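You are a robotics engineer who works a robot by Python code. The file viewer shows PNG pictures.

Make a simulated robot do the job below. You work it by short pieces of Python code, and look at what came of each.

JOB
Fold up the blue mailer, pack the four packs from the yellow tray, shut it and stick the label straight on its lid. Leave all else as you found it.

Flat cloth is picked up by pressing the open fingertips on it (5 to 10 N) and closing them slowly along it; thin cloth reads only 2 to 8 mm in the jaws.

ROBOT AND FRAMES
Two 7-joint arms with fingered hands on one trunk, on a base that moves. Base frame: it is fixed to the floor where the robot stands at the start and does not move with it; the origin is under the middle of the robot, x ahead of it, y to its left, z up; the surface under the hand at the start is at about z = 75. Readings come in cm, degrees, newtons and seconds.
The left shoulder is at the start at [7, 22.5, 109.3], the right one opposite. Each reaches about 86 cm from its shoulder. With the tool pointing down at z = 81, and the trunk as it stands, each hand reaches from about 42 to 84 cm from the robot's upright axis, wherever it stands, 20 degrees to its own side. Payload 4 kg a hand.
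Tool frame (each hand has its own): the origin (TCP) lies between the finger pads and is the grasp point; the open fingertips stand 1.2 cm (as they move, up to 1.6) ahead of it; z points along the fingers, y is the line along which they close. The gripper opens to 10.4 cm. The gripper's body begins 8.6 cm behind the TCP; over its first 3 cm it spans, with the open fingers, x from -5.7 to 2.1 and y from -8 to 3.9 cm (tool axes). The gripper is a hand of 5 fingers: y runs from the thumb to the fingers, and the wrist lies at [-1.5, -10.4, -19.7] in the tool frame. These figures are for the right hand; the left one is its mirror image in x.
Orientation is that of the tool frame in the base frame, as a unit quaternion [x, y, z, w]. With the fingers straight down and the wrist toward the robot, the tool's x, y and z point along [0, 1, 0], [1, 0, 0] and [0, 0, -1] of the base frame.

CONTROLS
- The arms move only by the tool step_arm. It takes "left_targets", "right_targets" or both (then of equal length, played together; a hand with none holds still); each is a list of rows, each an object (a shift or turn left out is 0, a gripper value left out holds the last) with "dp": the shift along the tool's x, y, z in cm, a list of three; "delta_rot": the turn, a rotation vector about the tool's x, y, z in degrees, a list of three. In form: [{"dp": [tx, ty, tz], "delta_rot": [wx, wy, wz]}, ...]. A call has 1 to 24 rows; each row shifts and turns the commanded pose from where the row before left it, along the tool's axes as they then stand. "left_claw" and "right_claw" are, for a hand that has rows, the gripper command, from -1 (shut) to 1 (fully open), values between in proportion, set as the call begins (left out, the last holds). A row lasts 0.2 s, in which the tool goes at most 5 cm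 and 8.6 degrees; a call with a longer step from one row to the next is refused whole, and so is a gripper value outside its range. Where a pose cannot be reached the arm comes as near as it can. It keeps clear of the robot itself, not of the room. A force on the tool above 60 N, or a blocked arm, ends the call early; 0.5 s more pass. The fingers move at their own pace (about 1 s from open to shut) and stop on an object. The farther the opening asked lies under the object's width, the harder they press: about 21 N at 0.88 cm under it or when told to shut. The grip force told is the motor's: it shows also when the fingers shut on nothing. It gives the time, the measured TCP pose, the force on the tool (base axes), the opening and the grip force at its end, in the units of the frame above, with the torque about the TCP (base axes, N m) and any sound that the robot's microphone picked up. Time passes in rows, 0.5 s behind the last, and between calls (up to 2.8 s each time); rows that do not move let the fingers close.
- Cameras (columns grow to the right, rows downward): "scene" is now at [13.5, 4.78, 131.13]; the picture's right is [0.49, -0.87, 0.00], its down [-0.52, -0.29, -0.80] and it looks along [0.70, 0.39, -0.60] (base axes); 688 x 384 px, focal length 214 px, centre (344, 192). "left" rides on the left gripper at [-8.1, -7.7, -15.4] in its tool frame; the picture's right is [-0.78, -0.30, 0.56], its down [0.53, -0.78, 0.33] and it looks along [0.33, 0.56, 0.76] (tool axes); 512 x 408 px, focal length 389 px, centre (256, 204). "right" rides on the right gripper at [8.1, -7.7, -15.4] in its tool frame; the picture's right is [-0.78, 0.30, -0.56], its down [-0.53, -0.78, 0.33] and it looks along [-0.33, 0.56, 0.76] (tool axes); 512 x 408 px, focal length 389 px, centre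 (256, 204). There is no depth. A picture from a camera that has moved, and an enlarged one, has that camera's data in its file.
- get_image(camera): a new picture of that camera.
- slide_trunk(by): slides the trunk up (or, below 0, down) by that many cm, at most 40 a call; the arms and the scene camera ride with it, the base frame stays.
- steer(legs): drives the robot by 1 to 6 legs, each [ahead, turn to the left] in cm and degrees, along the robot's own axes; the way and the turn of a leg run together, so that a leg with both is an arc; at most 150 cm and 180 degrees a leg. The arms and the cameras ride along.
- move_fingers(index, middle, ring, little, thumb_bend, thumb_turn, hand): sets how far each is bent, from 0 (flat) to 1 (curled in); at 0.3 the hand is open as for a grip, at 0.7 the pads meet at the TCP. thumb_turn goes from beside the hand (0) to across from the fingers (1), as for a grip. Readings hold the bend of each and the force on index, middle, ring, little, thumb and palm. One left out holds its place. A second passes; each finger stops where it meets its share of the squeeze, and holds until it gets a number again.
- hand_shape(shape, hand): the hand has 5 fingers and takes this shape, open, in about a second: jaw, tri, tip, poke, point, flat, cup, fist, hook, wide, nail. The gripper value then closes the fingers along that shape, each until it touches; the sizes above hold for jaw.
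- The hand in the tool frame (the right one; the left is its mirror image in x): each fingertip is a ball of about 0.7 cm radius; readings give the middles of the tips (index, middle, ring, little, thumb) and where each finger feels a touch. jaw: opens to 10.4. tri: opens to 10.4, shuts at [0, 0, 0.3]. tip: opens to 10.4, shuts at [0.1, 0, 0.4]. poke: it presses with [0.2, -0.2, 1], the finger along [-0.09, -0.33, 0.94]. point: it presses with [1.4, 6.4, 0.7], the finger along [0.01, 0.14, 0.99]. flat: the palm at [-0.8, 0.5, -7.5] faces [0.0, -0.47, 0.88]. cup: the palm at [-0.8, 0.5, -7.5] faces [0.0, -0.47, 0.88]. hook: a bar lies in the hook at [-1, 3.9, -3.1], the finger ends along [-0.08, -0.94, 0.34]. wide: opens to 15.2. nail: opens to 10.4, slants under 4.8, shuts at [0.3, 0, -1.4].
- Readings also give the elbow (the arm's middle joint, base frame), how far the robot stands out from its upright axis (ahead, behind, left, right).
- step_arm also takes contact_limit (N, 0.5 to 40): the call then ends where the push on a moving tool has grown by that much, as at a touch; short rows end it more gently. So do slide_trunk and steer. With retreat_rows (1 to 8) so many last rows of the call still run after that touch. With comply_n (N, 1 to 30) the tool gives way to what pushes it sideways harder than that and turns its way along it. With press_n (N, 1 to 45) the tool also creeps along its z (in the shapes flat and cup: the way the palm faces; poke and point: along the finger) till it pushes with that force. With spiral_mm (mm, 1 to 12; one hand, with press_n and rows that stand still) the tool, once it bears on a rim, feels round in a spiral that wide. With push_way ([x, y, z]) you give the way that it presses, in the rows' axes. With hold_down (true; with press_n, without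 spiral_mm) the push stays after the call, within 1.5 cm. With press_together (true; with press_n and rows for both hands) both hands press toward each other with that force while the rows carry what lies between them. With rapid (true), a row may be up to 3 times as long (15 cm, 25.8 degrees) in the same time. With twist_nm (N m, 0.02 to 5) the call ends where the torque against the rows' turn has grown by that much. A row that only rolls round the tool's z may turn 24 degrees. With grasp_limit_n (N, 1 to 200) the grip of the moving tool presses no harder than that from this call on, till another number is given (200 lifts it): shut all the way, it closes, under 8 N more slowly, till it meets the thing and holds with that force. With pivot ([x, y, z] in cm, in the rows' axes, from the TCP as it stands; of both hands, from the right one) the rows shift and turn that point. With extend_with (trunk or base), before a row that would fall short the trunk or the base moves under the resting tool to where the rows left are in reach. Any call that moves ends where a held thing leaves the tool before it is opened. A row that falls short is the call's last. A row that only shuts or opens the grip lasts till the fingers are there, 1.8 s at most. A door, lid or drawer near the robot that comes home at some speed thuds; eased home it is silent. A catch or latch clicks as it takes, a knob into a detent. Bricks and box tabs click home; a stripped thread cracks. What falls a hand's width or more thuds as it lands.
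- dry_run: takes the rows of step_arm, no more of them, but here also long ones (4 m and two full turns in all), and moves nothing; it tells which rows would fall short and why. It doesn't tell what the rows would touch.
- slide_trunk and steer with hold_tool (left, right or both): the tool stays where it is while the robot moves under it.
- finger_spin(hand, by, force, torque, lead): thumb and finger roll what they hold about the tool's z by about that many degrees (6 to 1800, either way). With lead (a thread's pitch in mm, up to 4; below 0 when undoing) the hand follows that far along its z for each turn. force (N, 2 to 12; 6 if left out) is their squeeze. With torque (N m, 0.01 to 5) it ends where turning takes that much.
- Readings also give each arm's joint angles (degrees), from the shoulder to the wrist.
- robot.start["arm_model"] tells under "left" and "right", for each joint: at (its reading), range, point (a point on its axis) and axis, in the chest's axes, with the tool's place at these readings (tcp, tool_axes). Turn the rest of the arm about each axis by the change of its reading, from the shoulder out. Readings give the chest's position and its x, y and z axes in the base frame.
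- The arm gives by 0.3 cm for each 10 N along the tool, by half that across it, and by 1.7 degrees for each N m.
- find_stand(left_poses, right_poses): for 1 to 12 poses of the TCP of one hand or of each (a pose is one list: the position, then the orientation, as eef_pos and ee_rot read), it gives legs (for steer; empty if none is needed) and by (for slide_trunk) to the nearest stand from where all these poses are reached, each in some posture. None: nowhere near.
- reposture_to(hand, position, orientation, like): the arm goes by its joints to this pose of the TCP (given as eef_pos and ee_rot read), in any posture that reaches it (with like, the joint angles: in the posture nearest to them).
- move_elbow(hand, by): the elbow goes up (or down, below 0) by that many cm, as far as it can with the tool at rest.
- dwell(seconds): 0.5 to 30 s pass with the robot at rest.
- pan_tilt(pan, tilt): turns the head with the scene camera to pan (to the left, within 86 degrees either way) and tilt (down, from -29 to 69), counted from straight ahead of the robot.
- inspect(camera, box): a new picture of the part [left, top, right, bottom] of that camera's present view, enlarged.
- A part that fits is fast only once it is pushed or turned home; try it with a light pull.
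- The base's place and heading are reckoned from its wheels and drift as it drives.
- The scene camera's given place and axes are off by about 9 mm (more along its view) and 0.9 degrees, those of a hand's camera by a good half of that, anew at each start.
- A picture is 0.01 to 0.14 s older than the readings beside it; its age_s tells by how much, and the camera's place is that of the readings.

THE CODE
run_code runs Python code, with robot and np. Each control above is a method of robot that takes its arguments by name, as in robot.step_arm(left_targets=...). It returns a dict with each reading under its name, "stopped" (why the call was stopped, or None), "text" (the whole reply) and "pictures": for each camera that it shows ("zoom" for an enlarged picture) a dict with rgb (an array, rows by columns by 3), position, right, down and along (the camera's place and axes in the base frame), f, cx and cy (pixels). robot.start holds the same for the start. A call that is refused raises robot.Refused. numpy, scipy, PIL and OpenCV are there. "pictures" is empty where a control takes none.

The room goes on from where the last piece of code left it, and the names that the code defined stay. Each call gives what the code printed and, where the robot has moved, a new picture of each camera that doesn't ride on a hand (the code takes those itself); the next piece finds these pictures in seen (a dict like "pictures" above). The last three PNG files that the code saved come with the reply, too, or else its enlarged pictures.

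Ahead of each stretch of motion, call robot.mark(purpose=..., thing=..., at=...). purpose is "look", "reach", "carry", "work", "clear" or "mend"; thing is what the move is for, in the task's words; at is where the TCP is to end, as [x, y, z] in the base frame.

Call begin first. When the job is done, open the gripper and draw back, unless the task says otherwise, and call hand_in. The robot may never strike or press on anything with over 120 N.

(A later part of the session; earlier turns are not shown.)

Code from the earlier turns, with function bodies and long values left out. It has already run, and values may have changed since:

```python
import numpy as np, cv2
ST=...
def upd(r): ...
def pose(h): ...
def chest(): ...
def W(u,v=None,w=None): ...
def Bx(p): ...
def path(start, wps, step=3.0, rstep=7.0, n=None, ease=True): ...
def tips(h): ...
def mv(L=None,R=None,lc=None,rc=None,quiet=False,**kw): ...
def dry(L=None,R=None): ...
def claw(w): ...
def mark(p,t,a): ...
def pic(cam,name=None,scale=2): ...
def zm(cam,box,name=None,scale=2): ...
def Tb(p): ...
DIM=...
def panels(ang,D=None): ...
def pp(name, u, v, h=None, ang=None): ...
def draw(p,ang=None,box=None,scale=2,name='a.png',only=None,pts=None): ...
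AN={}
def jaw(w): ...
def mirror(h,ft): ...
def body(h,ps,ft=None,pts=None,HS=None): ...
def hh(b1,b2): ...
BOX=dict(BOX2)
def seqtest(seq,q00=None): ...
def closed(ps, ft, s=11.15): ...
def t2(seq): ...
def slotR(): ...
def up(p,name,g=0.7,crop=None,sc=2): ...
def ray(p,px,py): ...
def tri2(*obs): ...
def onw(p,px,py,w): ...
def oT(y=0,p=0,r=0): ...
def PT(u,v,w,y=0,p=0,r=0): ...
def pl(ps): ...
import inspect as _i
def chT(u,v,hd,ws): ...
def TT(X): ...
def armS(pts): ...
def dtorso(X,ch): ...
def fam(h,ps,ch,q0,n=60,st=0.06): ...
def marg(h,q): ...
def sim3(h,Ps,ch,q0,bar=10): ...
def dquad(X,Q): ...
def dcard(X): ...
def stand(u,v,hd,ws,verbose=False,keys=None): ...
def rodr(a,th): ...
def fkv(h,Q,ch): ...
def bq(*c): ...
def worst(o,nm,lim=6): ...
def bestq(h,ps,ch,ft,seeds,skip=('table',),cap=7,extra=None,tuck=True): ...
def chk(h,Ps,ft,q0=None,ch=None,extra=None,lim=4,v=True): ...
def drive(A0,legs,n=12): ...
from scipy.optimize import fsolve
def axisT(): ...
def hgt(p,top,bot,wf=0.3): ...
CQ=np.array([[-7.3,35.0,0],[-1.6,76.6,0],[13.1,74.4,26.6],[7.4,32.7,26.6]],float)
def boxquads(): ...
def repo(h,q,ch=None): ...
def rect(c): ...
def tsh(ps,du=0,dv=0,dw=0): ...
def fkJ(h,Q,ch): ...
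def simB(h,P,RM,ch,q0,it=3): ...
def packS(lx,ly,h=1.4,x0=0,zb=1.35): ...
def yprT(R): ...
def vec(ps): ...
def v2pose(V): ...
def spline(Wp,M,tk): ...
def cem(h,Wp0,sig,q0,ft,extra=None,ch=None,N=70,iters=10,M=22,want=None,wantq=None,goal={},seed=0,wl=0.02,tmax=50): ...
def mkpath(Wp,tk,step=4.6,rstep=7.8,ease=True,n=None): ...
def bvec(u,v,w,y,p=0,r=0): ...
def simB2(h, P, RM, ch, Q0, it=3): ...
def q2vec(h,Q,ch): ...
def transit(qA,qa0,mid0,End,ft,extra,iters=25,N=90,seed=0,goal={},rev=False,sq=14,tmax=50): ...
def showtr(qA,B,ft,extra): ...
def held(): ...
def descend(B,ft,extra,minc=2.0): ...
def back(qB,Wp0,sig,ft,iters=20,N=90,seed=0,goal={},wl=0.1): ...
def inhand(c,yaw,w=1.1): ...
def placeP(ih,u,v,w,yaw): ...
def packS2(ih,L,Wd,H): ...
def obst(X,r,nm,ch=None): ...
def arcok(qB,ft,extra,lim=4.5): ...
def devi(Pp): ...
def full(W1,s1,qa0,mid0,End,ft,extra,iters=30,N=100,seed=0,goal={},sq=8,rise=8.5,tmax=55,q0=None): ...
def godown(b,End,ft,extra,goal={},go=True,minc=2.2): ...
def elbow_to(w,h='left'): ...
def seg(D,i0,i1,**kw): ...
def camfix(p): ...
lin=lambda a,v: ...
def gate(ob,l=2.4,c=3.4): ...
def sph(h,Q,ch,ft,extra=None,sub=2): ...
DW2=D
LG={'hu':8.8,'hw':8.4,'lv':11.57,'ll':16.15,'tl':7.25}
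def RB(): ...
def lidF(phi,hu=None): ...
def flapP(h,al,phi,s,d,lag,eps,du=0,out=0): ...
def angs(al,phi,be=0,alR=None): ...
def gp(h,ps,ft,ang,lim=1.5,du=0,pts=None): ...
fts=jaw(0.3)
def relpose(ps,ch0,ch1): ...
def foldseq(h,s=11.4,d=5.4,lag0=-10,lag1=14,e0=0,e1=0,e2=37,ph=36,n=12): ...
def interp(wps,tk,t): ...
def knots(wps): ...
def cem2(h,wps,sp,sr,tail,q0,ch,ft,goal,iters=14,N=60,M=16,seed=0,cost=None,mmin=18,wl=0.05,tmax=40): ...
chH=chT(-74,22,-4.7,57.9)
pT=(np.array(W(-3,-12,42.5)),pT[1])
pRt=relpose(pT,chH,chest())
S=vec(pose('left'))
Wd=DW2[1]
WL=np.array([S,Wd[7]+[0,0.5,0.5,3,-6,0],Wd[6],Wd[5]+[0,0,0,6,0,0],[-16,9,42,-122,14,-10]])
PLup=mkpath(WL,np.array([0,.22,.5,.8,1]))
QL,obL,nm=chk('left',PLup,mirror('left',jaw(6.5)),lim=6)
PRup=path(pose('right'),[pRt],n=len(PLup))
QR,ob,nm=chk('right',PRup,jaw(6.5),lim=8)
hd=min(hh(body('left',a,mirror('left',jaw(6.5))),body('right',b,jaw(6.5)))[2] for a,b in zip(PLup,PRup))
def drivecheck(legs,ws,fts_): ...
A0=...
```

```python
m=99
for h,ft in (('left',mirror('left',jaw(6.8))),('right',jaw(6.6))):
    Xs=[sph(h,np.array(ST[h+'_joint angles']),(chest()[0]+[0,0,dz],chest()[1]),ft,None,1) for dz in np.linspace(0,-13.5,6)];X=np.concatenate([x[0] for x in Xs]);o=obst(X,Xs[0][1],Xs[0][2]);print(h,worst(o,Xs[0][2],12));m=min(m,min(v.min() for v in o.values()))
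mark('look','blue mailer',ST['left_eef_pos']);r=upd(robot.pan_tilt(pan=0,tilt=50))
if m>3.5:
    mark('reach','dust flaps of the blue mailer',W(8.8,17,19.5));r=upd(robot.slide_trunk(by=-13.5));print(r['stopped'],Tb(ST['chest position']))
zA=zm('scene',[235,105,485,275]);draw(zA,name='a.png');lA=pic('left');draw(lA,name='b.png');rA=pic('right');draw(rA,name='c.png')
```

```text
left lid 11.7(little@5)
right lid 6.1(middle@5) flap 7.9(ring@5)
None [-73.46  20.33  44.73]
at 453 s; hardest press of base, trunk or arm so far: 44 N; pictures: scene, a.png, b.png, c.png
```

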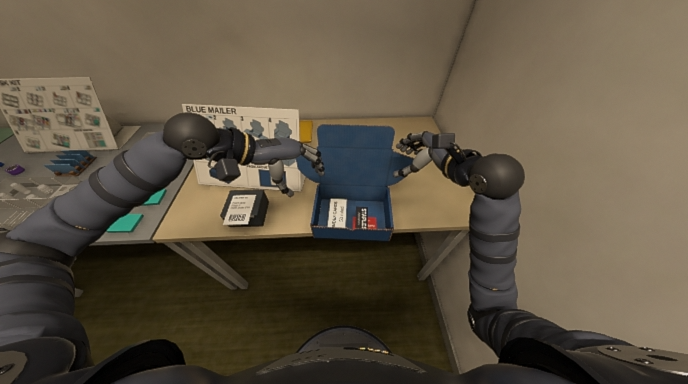

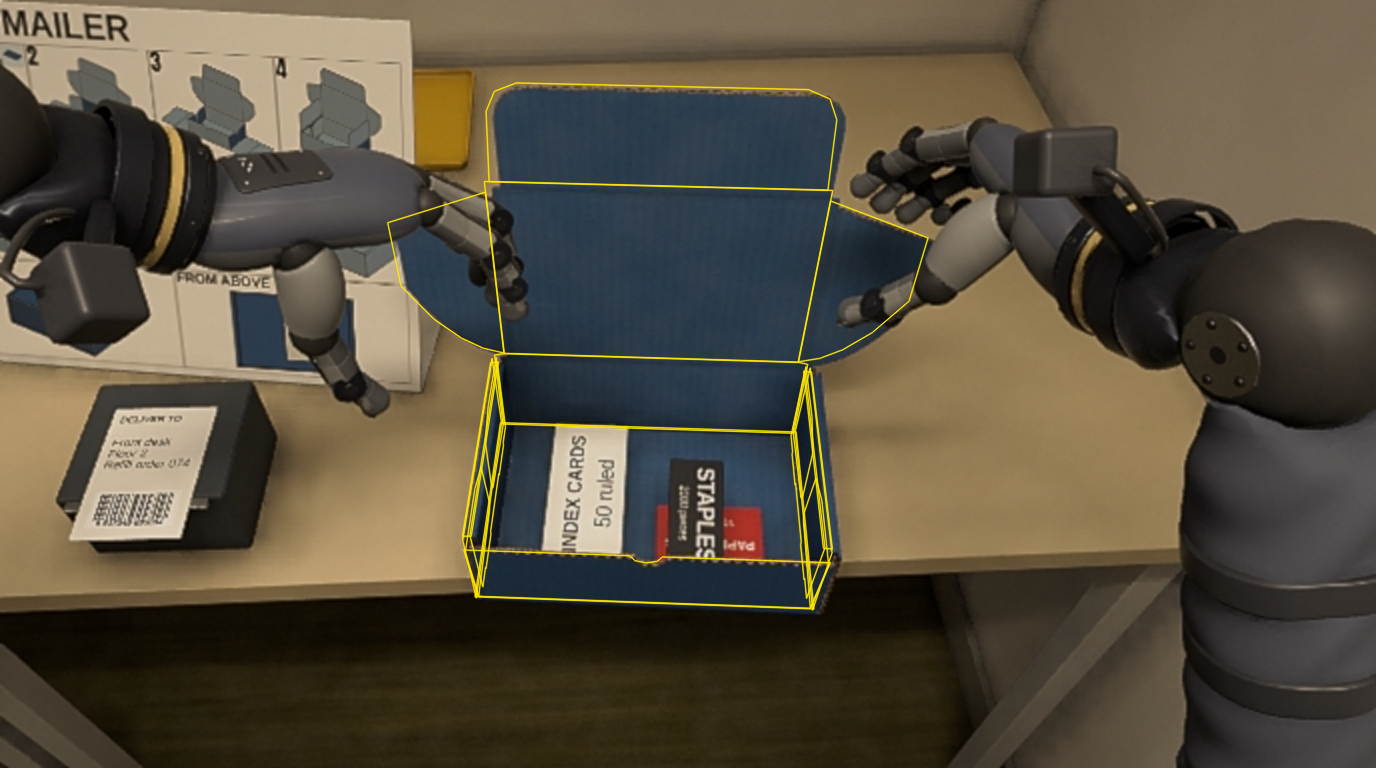

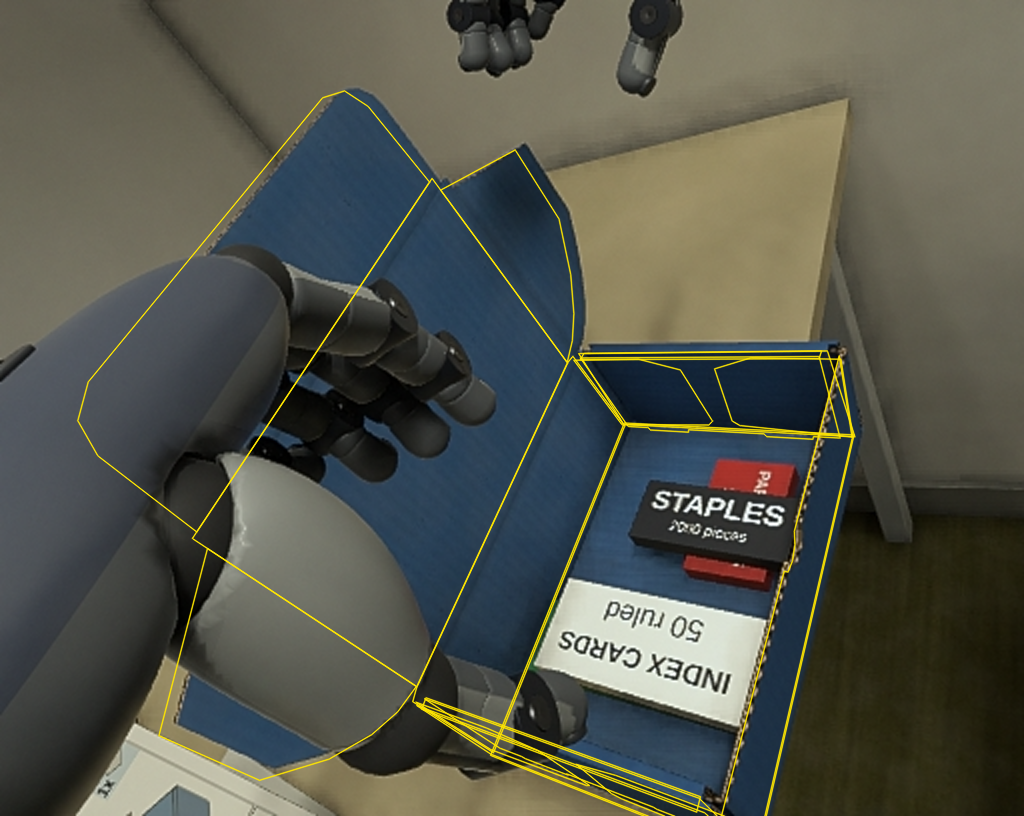

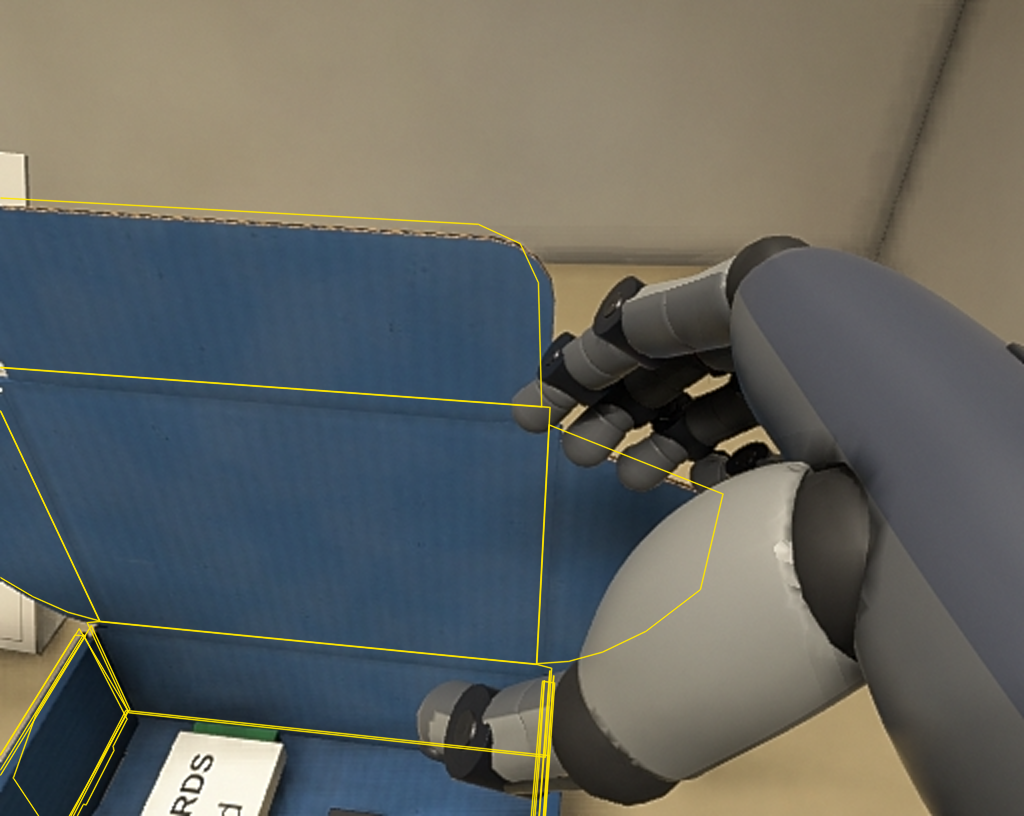

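```python
from scipy.optimize import least_squares
def fit2(picks,free,box=True,prior=0.02,setit=True):
    c0=BOX['c'].copy();y0=BOX['yaw'];A0_=dict(AN)
    def st(x):
        k=0
        if box: BOX['c']=c0+[x[0],x[1],0];BOX['yaw']=y0+x[2];k=3
        a=dict(A0_)
        for i,n in enumerate(free): a[n]=A0_.get(n,0)+x[k+i]
        return a
    def res(x):
        a=st(x);out=[]
        for p,px,py,n,u,v in picks:
            X=np.array(pp(n,u,v,ang=a));o,d=ray(p,px,py);e=X-o;e=e-d*(e@d);out+=list(e)
        return np.r_[out,prior*x]
    s=least_squares(res,np.zeros(3*box+len(free)),diff_step=None,x_scale=1,jac='3-point');a=st(s.x);e=np.linalg.norm(s.fun[:3*len(picks)].reshape(-1,3),axis=1)
    print('shift',s.x.round(2),'res',e.round(2),'box',Tb(BOX['c']).round(2),round(BOX['yaw']-5.6,2),{n:round(a[n],1) for n in free})
    if setit: AN.update(a)
    else: BOX['c']=c0;BOX['yaw']=y0
    return a
print([ (k,np.round(panels(AN)[k][1],2).tolist()) for k in ('F','dR')])
print(Bx(pp('F',-16.2,-12.34)),Bx(pp('dR',29,-18.71)),Bx(pp('lid',32.7,-11.57)))
pk_=[(zA,934,241,'dR',29,-18.71),(zA,396,225,'dL',29,18.71),(zA,838,195,'lid',32.7,-11.57),(zA,840,566,'F',-16.22,-12.34),(zA,471,549,'F',-16.22,12.34),(lA,525,143,'dR',29,-18.71),(lA,847,345,'F',-16.22,-12.34),(lA,174,722,'dL',29,18.71),(lA,446,181,'lid',32.7,-11.57),(rA,4,377,'lid',32.7,11.57)]
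fit2(pk_,['lid'])
draw(zA,name='a.png');draw(lA,name='b.png');draw(rA,name='c.png')
```

```text
[('F', [[-16.22, -12.34], [-8.2, -12.34], [-8.2, 12.34], [-16.22, 12.34], [-16.22, 1.1], [-15.47, 0.75], [-15.17, 0.0], [-15.47, -0.75], [-16.22, -1.1]]), ('dR', [[16.6, -11.57], [17.05, -13.17], [18.05, -14.77], [19.95, -16.67], [23.2, -18.71], [29.0, -18.71], [31.85, -11.57]])]
[-48.63 -32.29 -66.83] [-30.41 -38.94 -54.05] [-30.09 -31.81 -50.35]
shift [  0.     0.     0.   -32.73] res [80.78 83.65 81.49 72.27 76.53 81.66 65.46 83.92 82.15 85.08] box [-20.36  15.52   0.  ] -4.7 {'lid': np.float64(-31.7)}
at 453 s; hardest press of base, trunk or arm so far: 44 N; pictures: a.png, b.png, c.png
```

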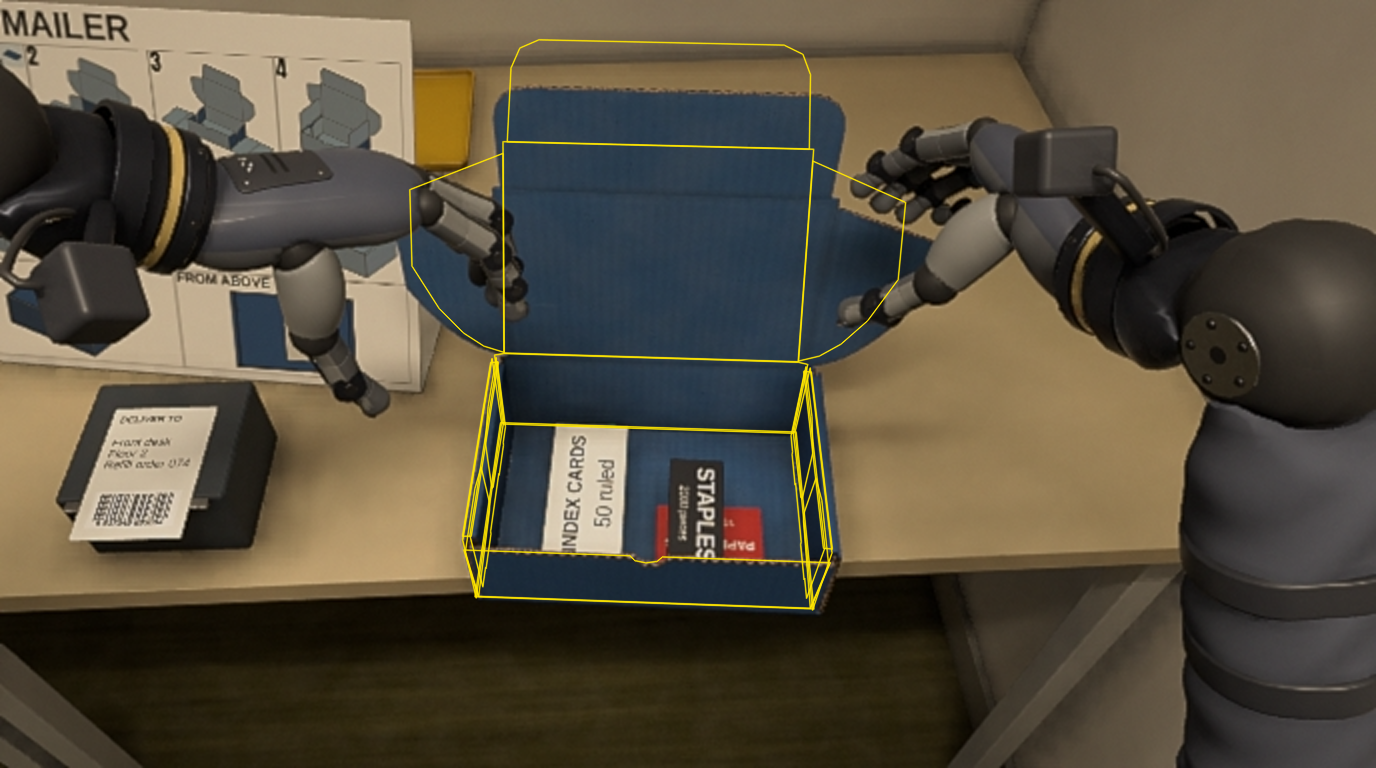

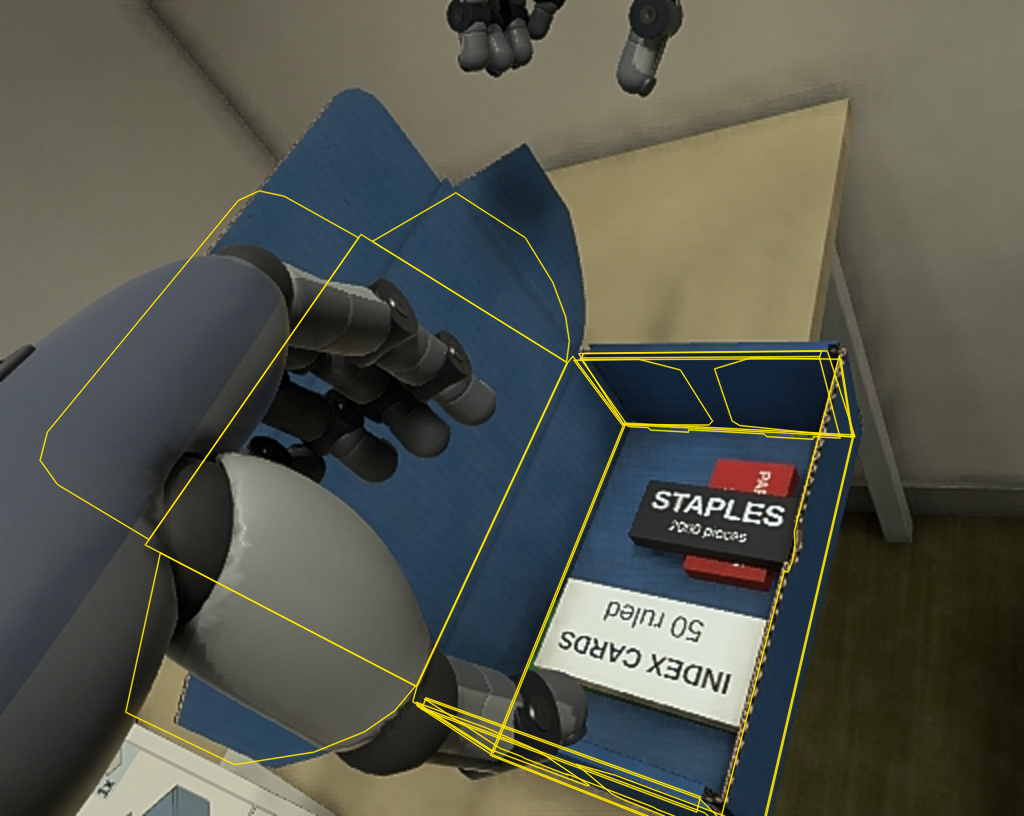

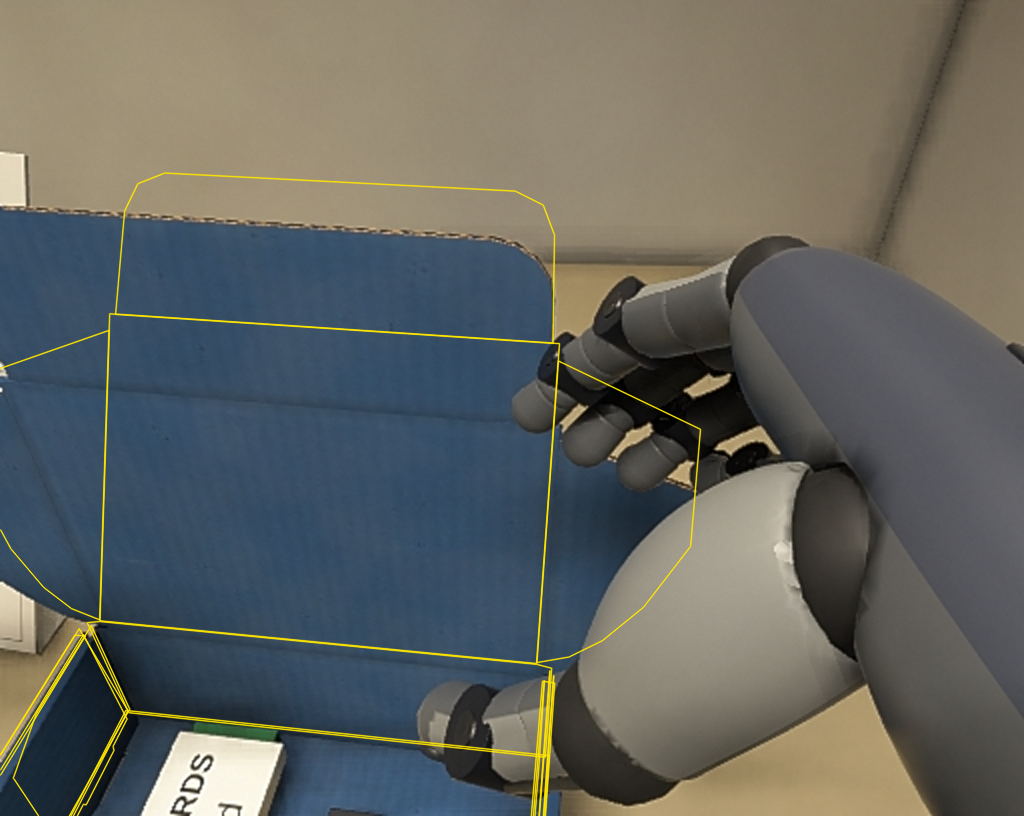

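```python
AN['lid']=1.0;AN['dL']=0.0
exec(_i.getsource(fit2).replace("X=np.array(pp(n,u,v,ang=a))","X=np.array(W(*pp(n,u,v,ang=a)))"))
c_old=BOX['c'].copy()
fit2(pk_,['lid']);print(pp('lid',16.55,0).round(2),pp('lid',32.7,0).round(2),pp('dL',29,18.71).round(2))
draw(zA,name='a.png');draw(lA,name='b.png');draw(rA,name='c.png')
```

```text
shift [-0.15 -0.56 -0.29  0.46] res [0.26 0.03 0.3  0.11 0.17 0.1  0.22 0.12 0.63 0.54] box [-20.57  14.98   0.  ] -5.0 {'lid': np.float64(1.5)}
[8.75 0.   8.41] [ 9.55  0.   24.54] [ 9.36 18.71 20.85]
at 453 s; hardest press of base, trunk or arm so far: 44 N; pictures: a.png, b.png, c.png
```

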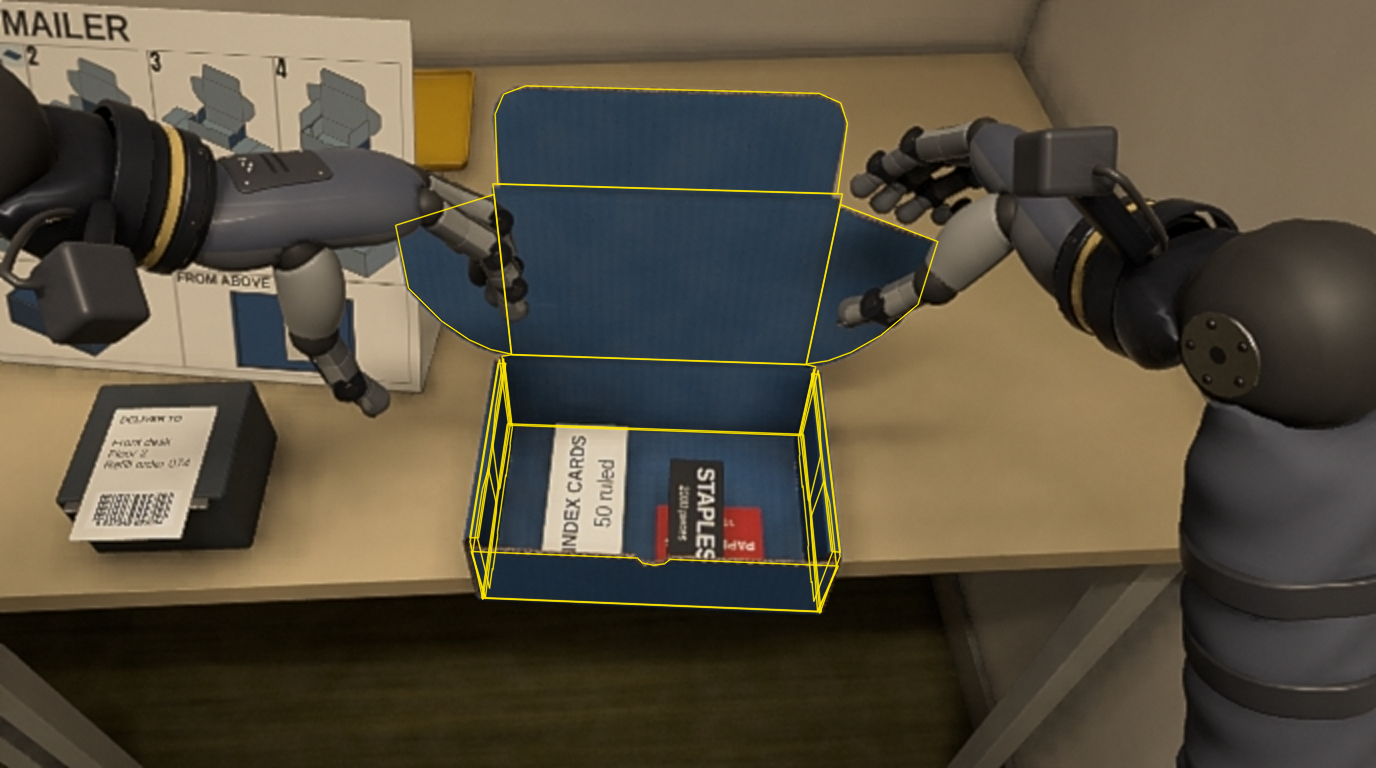

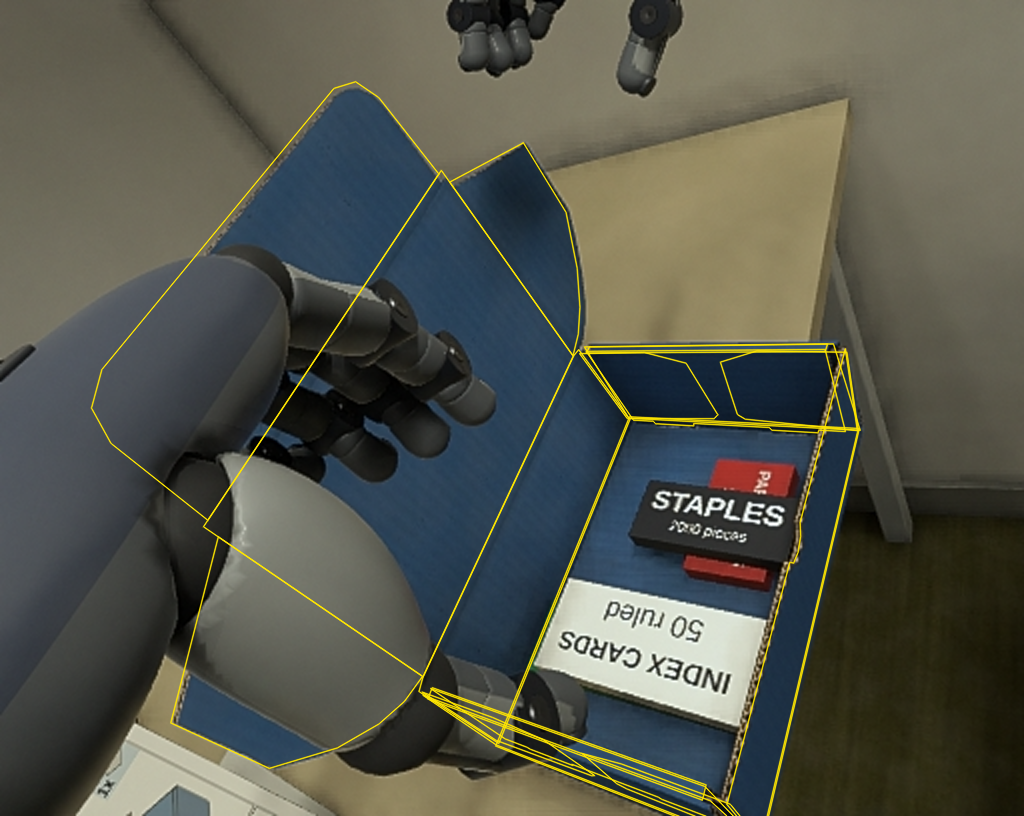

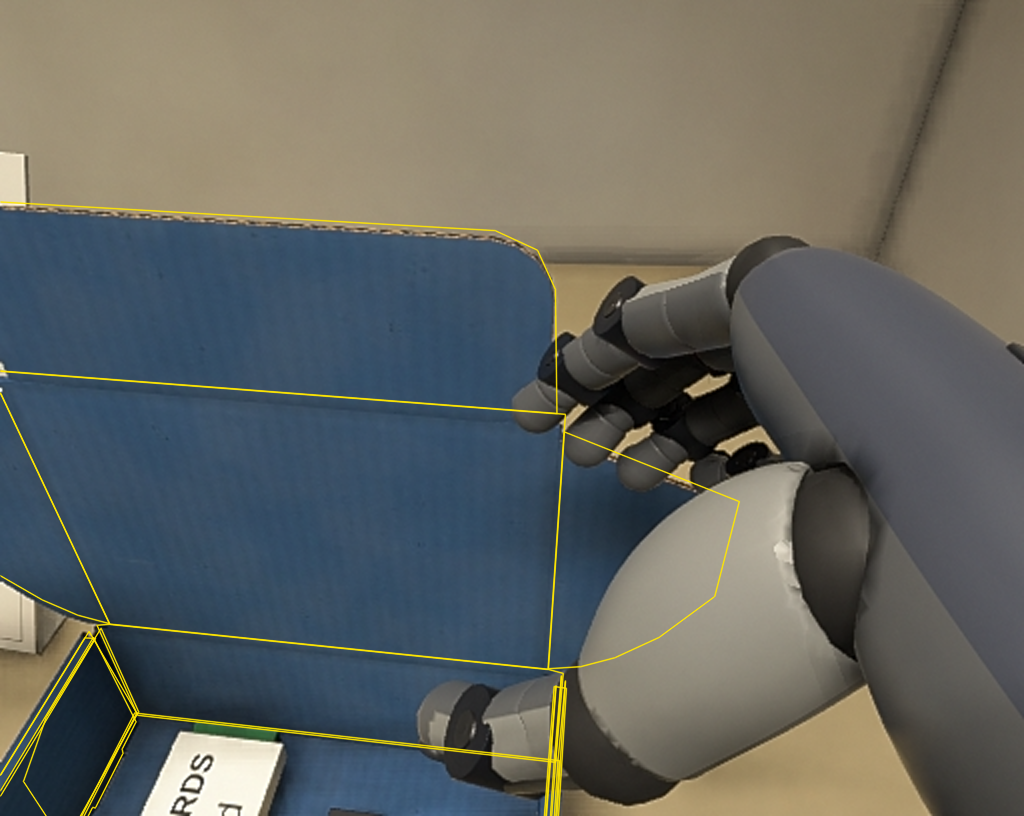

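```python
DIM['le']=32.45;DIM['tk']=39.75;LG.update(ll=15.9,tl=7.3,hu=8.75);CQ=CQ+[-0.2,-0.5,0];BQ=boxquads();CH=chest()
PAR={'left':dict(e0=0,e1=0,e2=37,lag1=12),'right':dict(e0=20,e1=25,e2=58,lag1=12)}
AP={}
for h in ('left','right'):
    e0=PAR[h]['e0'];q0=np.array(ST[h+'_joint angles'],float);p0=pose(h);g=flapP(h,0,-2.8,11.4,5.4,-10,e0);pre=flapP(h,0,-2.8,11.4,5.4,-22,e0,out=3.8,du=-0.6);mid=flapP(h,0,-3,14,5.4,-35,e0+20,out=4.5,du=-7)
    b=cem2(h,[p0,mid,pre],[0,2.5,0],[0,15,0],[g]+foldseq(h,**PAR[h]),q0,CH,mirror(h,jaw(4.5)),{'wall':5,'card':4,'stand':4,'body':5,'flap':1.8,'lid':2.5},iters=14,tmax=24);AP[h]=b
    Q=b[3];X,r,nm=sph(h,Q,CH,mirror(h,jaw(4.5)),None,1);ob=obst(X,r,nm,CH);print(h,round(b[0],1),b[1][1].round(0),'marg %.0f'%min(marg(h,q) for q in Q),worst({k:ob[k] for k in ('card','wall','stand','body')},nm,9),ob['flap'].min(1)[:17].round(1),ob['wall'].min(1).round(1) if h=='right' else '')
    for i in (0,8,16,22,28,32): print('     ',Q[i].round(0).tolist(),TT(fkv(h,Q[i],CH)[2][0,3]).round(0).tolist())
```

```text
left 4.5 [  4.  -0.  -1. -13.   2. -22.] marg 23 card 6.0(ring@16) stand 7.1(palm@15) body 8.0(fore@32) [11.8  9.9  8.2  6.5  5.2  4.   3.4  2.9  2.5  2.   1.9  2.1  2.3  2.7  3.   2.4  1.9] 
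      [50.0, 56.0, -45.0, 121.0, 86.0, -54.0, 7.0] [-49.0, 68.0, 33.0]
      [26.0, 51.0, -31.0, 94.0, 121.0, -33.0, -2.0] [-54.0, 67.0, 26.0]
      [26.0, 35.0, -31.0, 81.0, 128.0, -27.0, 5.0] [-51.0, 60.0, 21.0]
      [18.0, 40.0, -49.0, 109.0, 128.0, 37.0, 1.0] [-56.0, 62.0, 20.0]
      [13.0, 12.0, -52.0, 102.0, 107.0, 76.0, -9.0] [-57.0, 47.0, 13.0]
      [5.0, 14.0, -55.0, 104.0, 104.0, 79.0, -6.0] [-61.0, 49.0, 13.0]
right 5.2 [16. -1.  1. 22.  8.  8.] marg 17 wall 8.6(fore@10) body 4.5(fore@26) [4.8 2.6 3.2 1.8 2.2 3.2 4.3 5.1 5.4 5.3 4.9 4.2 3.2 1.9 0.7 2.4 1.9] [16.9 16.6 16.4 14.6 12.7 11.1  9.9  9.1  8.7  8.6  8.6  8.7  8.9  9.2  9.8 10.5 10.9 12.6 14.6 16.8 19.2 21.7 23.3 24.6 25.9 26.  26.  26.  26.  23.4 20.9
 20.4 20. ]
      [19.0, 15.0, 0.0, 127.0, 30.0, -80.0, 44.0] [-56.0, -12.0, 15.0]
      [30.0, 13.0, 14.0, 81.0, 57.0, -56.0, 26.0] [-50.0, -11.0, 18.0]
      [18.0, 13.0, 13.0, 93.0, 67.0, -64.0, 23.0] [-56.0, -11.0, 15.0]
      [-1.0, 4.0, 1.0, 122.0, 8.0, -49.0, 74.0] [-66.0, -5.0, 12.0]
      [3.0, 0.0, -29.0, 118.0, -54.0, -76.0, 129.0] [-64.0, -2.0, 12.0]
      [-1.0, 13.0, -41.0, 120.0, -56.0, -83.0, 146.0] [-67.0, -8.0, 12.0]
at 453 s; hardest press of base, trunk or arm so far: 44 N; pictures: none, as the robot has not moved
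```

```python
def mkrows(wps,n,ease=True):
    tk=knots(wps);t=np.linspace(0,1,300);P,R=interp(wps,tk,t);ds=np.maximum(np.linalg.norm(np.diff(P,axis=0),axis=1)/4.0,np.degrees((R[:-1].inv()*R[1:]).magnitude())/7.5);s=np.r_[0,np.cumsum(ds)]
    w=np.ones(n)
    if ease: w[0]=0.45;w[1]=0.8;w[-1]=0.3;w[-2]=0.55;w[-3]=0.8
    P,R=interp(wps,tk,np.interp(np.cumsum(w)/w.sum()*s[-1],s,t));print('need %.1f of %.1f'%(s[-1],w.sum()));return [(P[i],R[i]) for i in range(n)]
h='right';e0=20;gR_=flapP(h,0,-2.8,11.4,5.4,-10,e0);pre=flapP(h,0,-2.8,11.6,5.4,-17,e0+2,out=3.6,du=-0.3);mid=flapP(h,0,-3,14.5,5.4,-24,e0+12,out=5.2,du=-4.5)
WRr=[pose(h),mid,pre,gR_];gL_=flapP('left',0,-2.8,11.4,5.4,-10,0);WLl=AP['left'][2]+[gL_]
n=19;PR=mkrows(WRr,n);PL=mkrows(WLl,n)
for h,Ps in (('left',PL),('right',PR)):
    ft=mirror(h,jaw(4.5));Q,ob,nm=chk(h,Ps,ft,lim=7);print('   ',[gp(h,p,ft,AN,lim=2.0).split(' ')[:2] for p in Ps[6:]])
    Q2,ob2,nm=chk(h,foldseq(h,**PAR[h]),mirror(h,fts),q0=Q[-1],v=False);print('   fold marg %.0f'%min(marg(h,q) for q in Q2),worst({k:ob2[k] for k in ('card','wall','stand','body')},nm,9),Q2[-1].round(0))
dry(PL,PR)
```

```text
need 6.5 of 16.9
need 14.9 of 16.9
left err 0.0 marg 20 q [26.0, 36.0, -32.0, 81.0, 130.0, -26.0, 4.0] E [-51.0, 60.0, 21.0] | card 5.9(ring@18) lid 4.6(thumb@18) flap 1.9(thumb@17)
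    [[''], [''], [''], [''], [''], [''], [''], [''], [''], [''], [''], [''], ['dL/little:1.8']]
   fold marg 33 card 8.0(ring@0) stand 7.2(fore@0) body 7.8(fore@15) [  5.  14. -54. 104. 104.  78.  -6.]
right err 0.0 marg 9 q [18.0, 14.0, 12.0, 93.0, 67.0, -63.0, 23.0] E [-56.0, -11.0, 15.0] | lid 4.7(thumb@18) flap 1.9(thumb@17)
    [[''], [''], [''], [''], [''], [''], [''], [''], [''], [''], [''], [''], ['']]
   fold marg 19 body 8.3(fore@15) [  0.  14. -43. 120. -55. -85. 147.]
dry: every row is in reach
at 453 s; hardest press of base, trunk or arm so far: 44 N; pictures: scene
```

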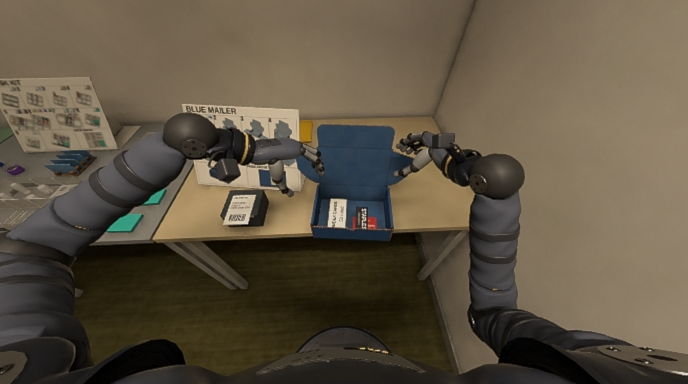

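```python
mark('reach','dust flaps of the blue mailer',gL_[0])
r=mv(PL,PR,lc=claw(4.5),rc=claw(4.5))
zA=zm('scene',[235,105,485,275]);draw(zA,name='a.png',only=['lid','dL','dR','tuck','F']);lA=pic('left');draw(lA,name='b.png',only=['lid','dL','dR','tuck','F']);rA=pic('right');draw(rA,name='c.png',only=['lid','dL','dR','tuck','F'])
```

```text
clock: 457.3 | left joints allow a turn about the tool's z of: [70.0, -130.0] | right joints allow a turn about the tool's z of: [150.0, -100.0] | hardest press of base, trunk or arm so far: 44 N | stops so far: 1  
  left box [ 9.16 17.27 19.61] F [-0.3  0.1 -0.2] M [0.01, 0.01, 0.0] w 4.55 ff [0.1, 0.0, 0.0, 0.0, 0.0, 0.0] elb [3.9, 62.51, 95.52] q [25.8, 35.7, -31.5, 81.7, 128.7, -26.2, 5.1]
  right box [  9.44 -17.54  19.98] F [-0.6  0.5 -0.5] M [-0.02, 0.0, -0.01] w 4.45 ff [0.0, 0.0, 0.0, 0.1, 0.0, 0.1] elb [6.63, -9.22, 89.85] q [18.4, 13.9, 12.7, 92.0, 67.2, -64.0, 23.2]
at 457 s; hardest press of base, trunk or arm so far: 44 N; pictures: scene, a.png, b.png, c.png
```

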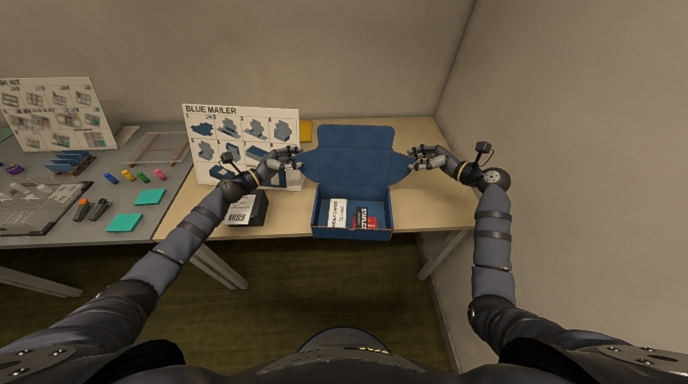

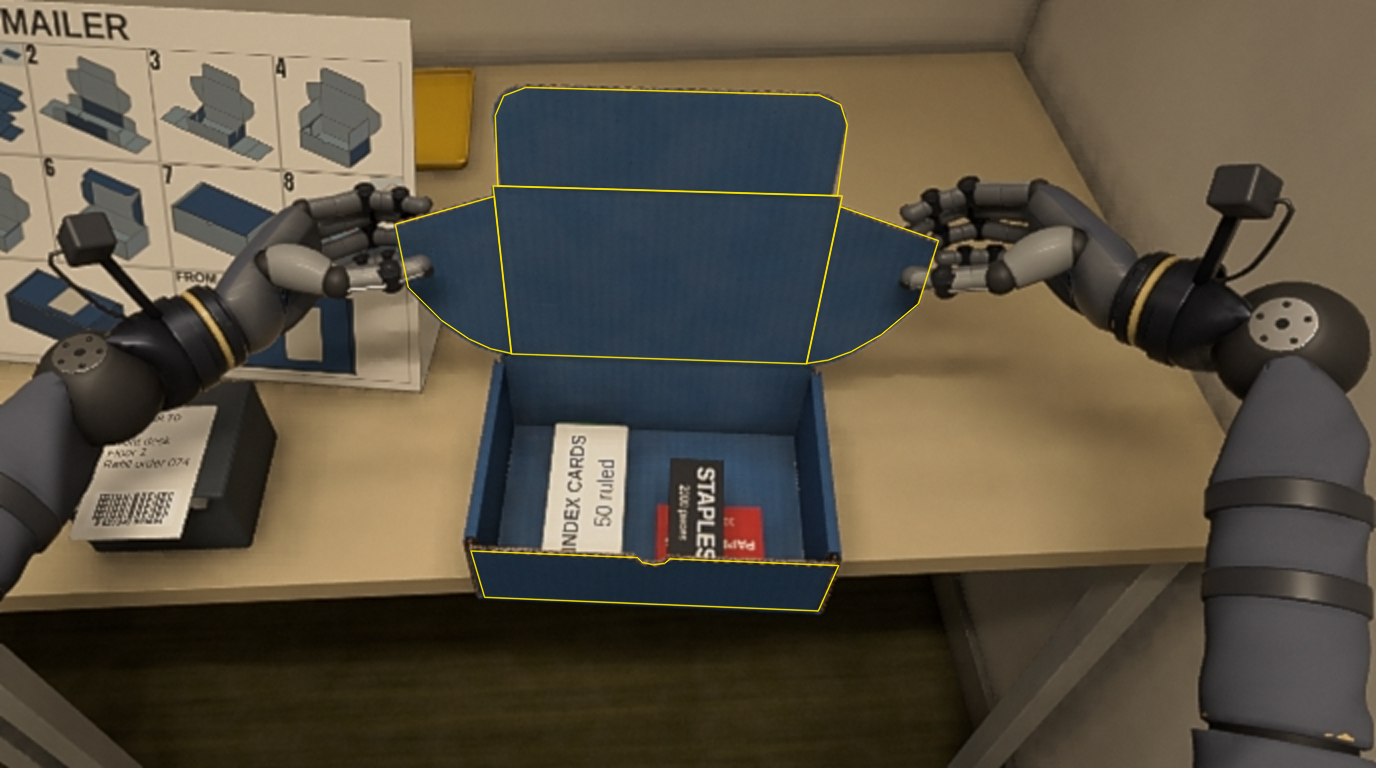

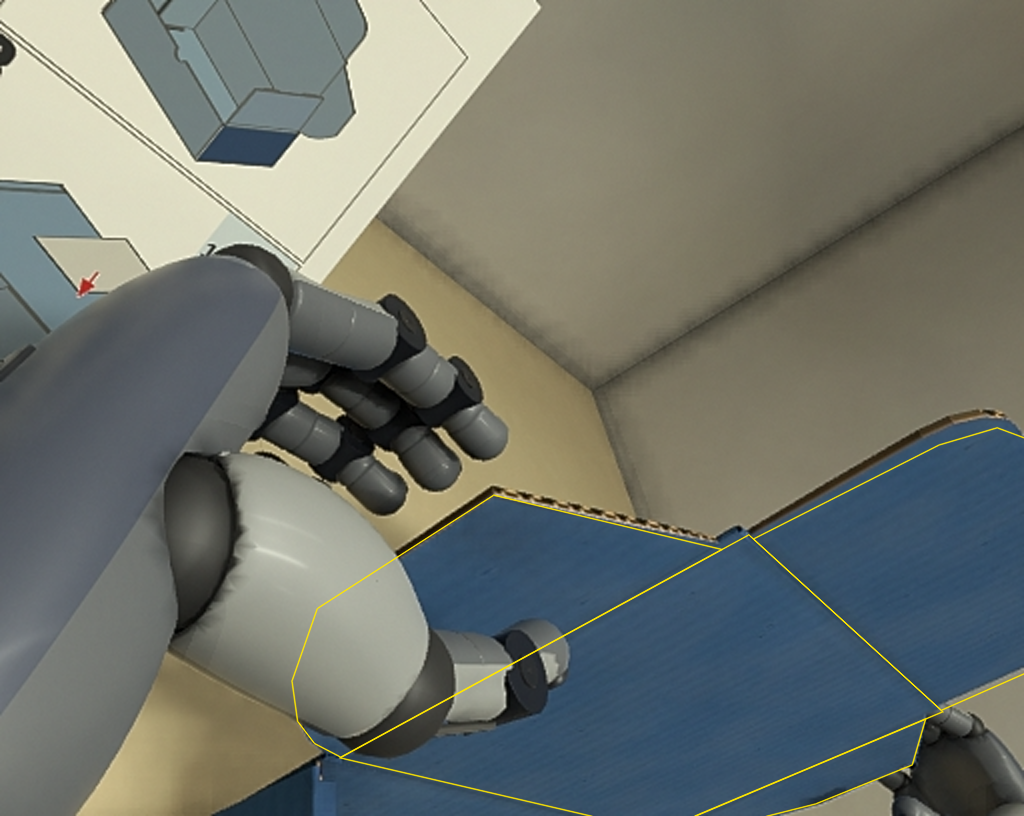

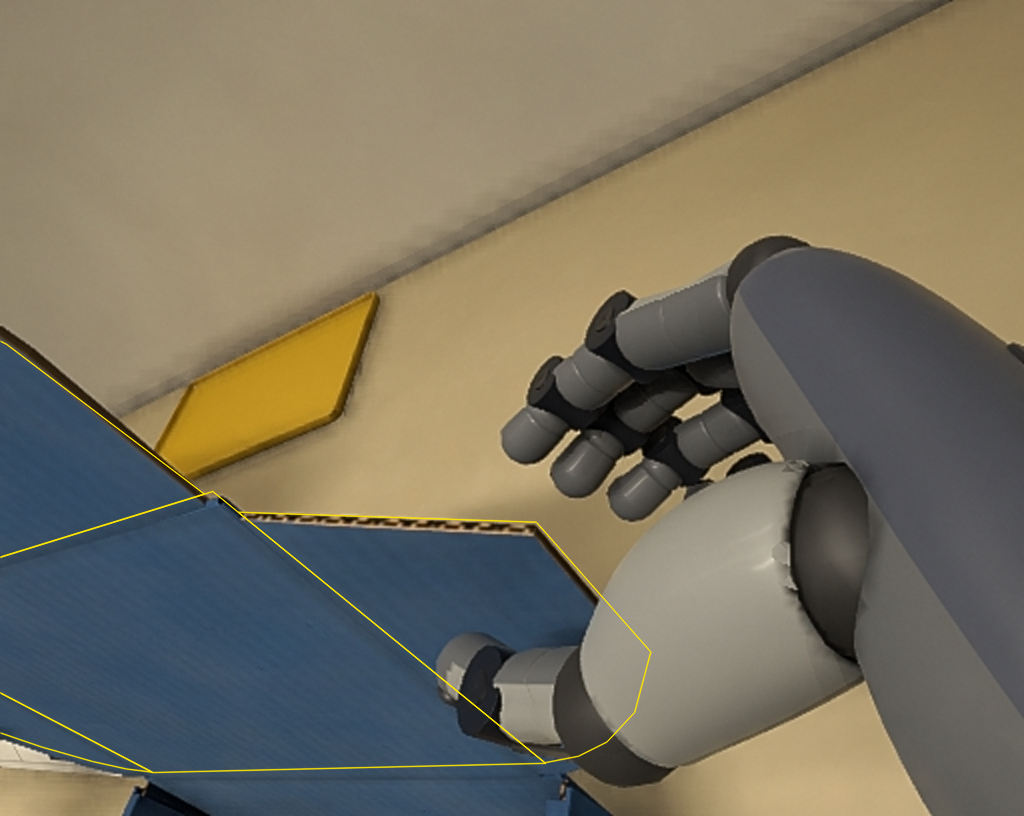

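```python
FL=foldseq('left',**PAR['left']);FR=foldseq('right',**PAR['right'])
if dry(FL,FR):
    mark('work','dust flaps of the blue mailer',FL[11][0])
    r=mv([gL_]*4,[gR_]*4,lc=-1,rc=-1,grasp_limit_n=10)
    for h in ('left','right'): print(h,np.array(ST[h+'_fingertips']).round(2).tolist(),ST[h+'_finger forces'],[Bx(t).round(1).tolist() for t in tips(h)])
zA=zm('scene',[235,105,485,275]);draw(zA,name='a.png',only=['lid','dL','dR','tuck','F']);lA=pic('left');draw(lA,name='b.png',only=['lid','dL','dR','tuck','F']);rA=pic('right');draw(rA,name='c.png',only=['lid','dL','dR','tuck','F'])
```

```text
dry: every row is in reach
clock: 458.6 | left_mean force: [-0.05, 0.21, -0.01] | right_mean force: [-0.22, -0.07, -0.07] | left joints allow a turn about the tool's z of: [70.0, -130.0] | right joints allow a turn about the tool's z of: [160.0, -100.0] | hardest press of base, trunk or arm so far: 44 N | stops so far: 1  
  left box [ 9.24 17.4  19.71] F [ 0.8 -0.   0. ] M [-0.02, 0.02, 0.01] w 1.58 ff [0.0, 0.0, 0.0, 0.0, 0.1, 0.1] elb [3.93, 62.3, 95.48] q [25.8, 35.5, -31.0, 81.4, 128.8, -26.6, 4.6]
  right box [  9.19 -17.25  19.94] F [-0.1  0.2 -0.5] M [0.02, -0.02, -0.03] w 1.27 ff [0.0, 0.1, 0.0, 0.0, 0.0, 0.0] elb [6.24, -8.93, 89.6] q [17.7, 13.3, 12.7, 93.0, 66.6, -63.2, 23.4]
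left [[-0.53, 1.23, 0.35], [0.97, 1.28, 0.39], [2.74, 1.27, -0.1], [4.34, 1.42, -1.15], [0.03, -1.78, 0.31]] [0.0, 0.0, 0.0, 0.0, 0.1, 0.1] [[10.5, 17.3, 20.2], [10.5, 17.2, 18.7], [10.4, 17.7, 16.9], [10.3, 18.8, 15.3], [7.5, 16.8, 19.8]]
right [[0.63, 1.17, 0.36], [-1.1, 1.2, 0.38], [-2.78, 1.24, -0.06], [-4.24, 1.62, -1.22], [0.06, -1.62, 0.3]] [0.0, 0.1, 0.0, 0.0, 0.0, 0.0] [[10.4, -16.9, 20.4], [10.4, -17.5, 18.8], [10.3, -18.5, 17.4], [10.4, -20.1, 16.4], [7.6, -16.7, 19.9]]
at 459 s; hardest press of base, trunk or arm so far: 44 N; pictures: scene, a.png, b.png, c.png
```

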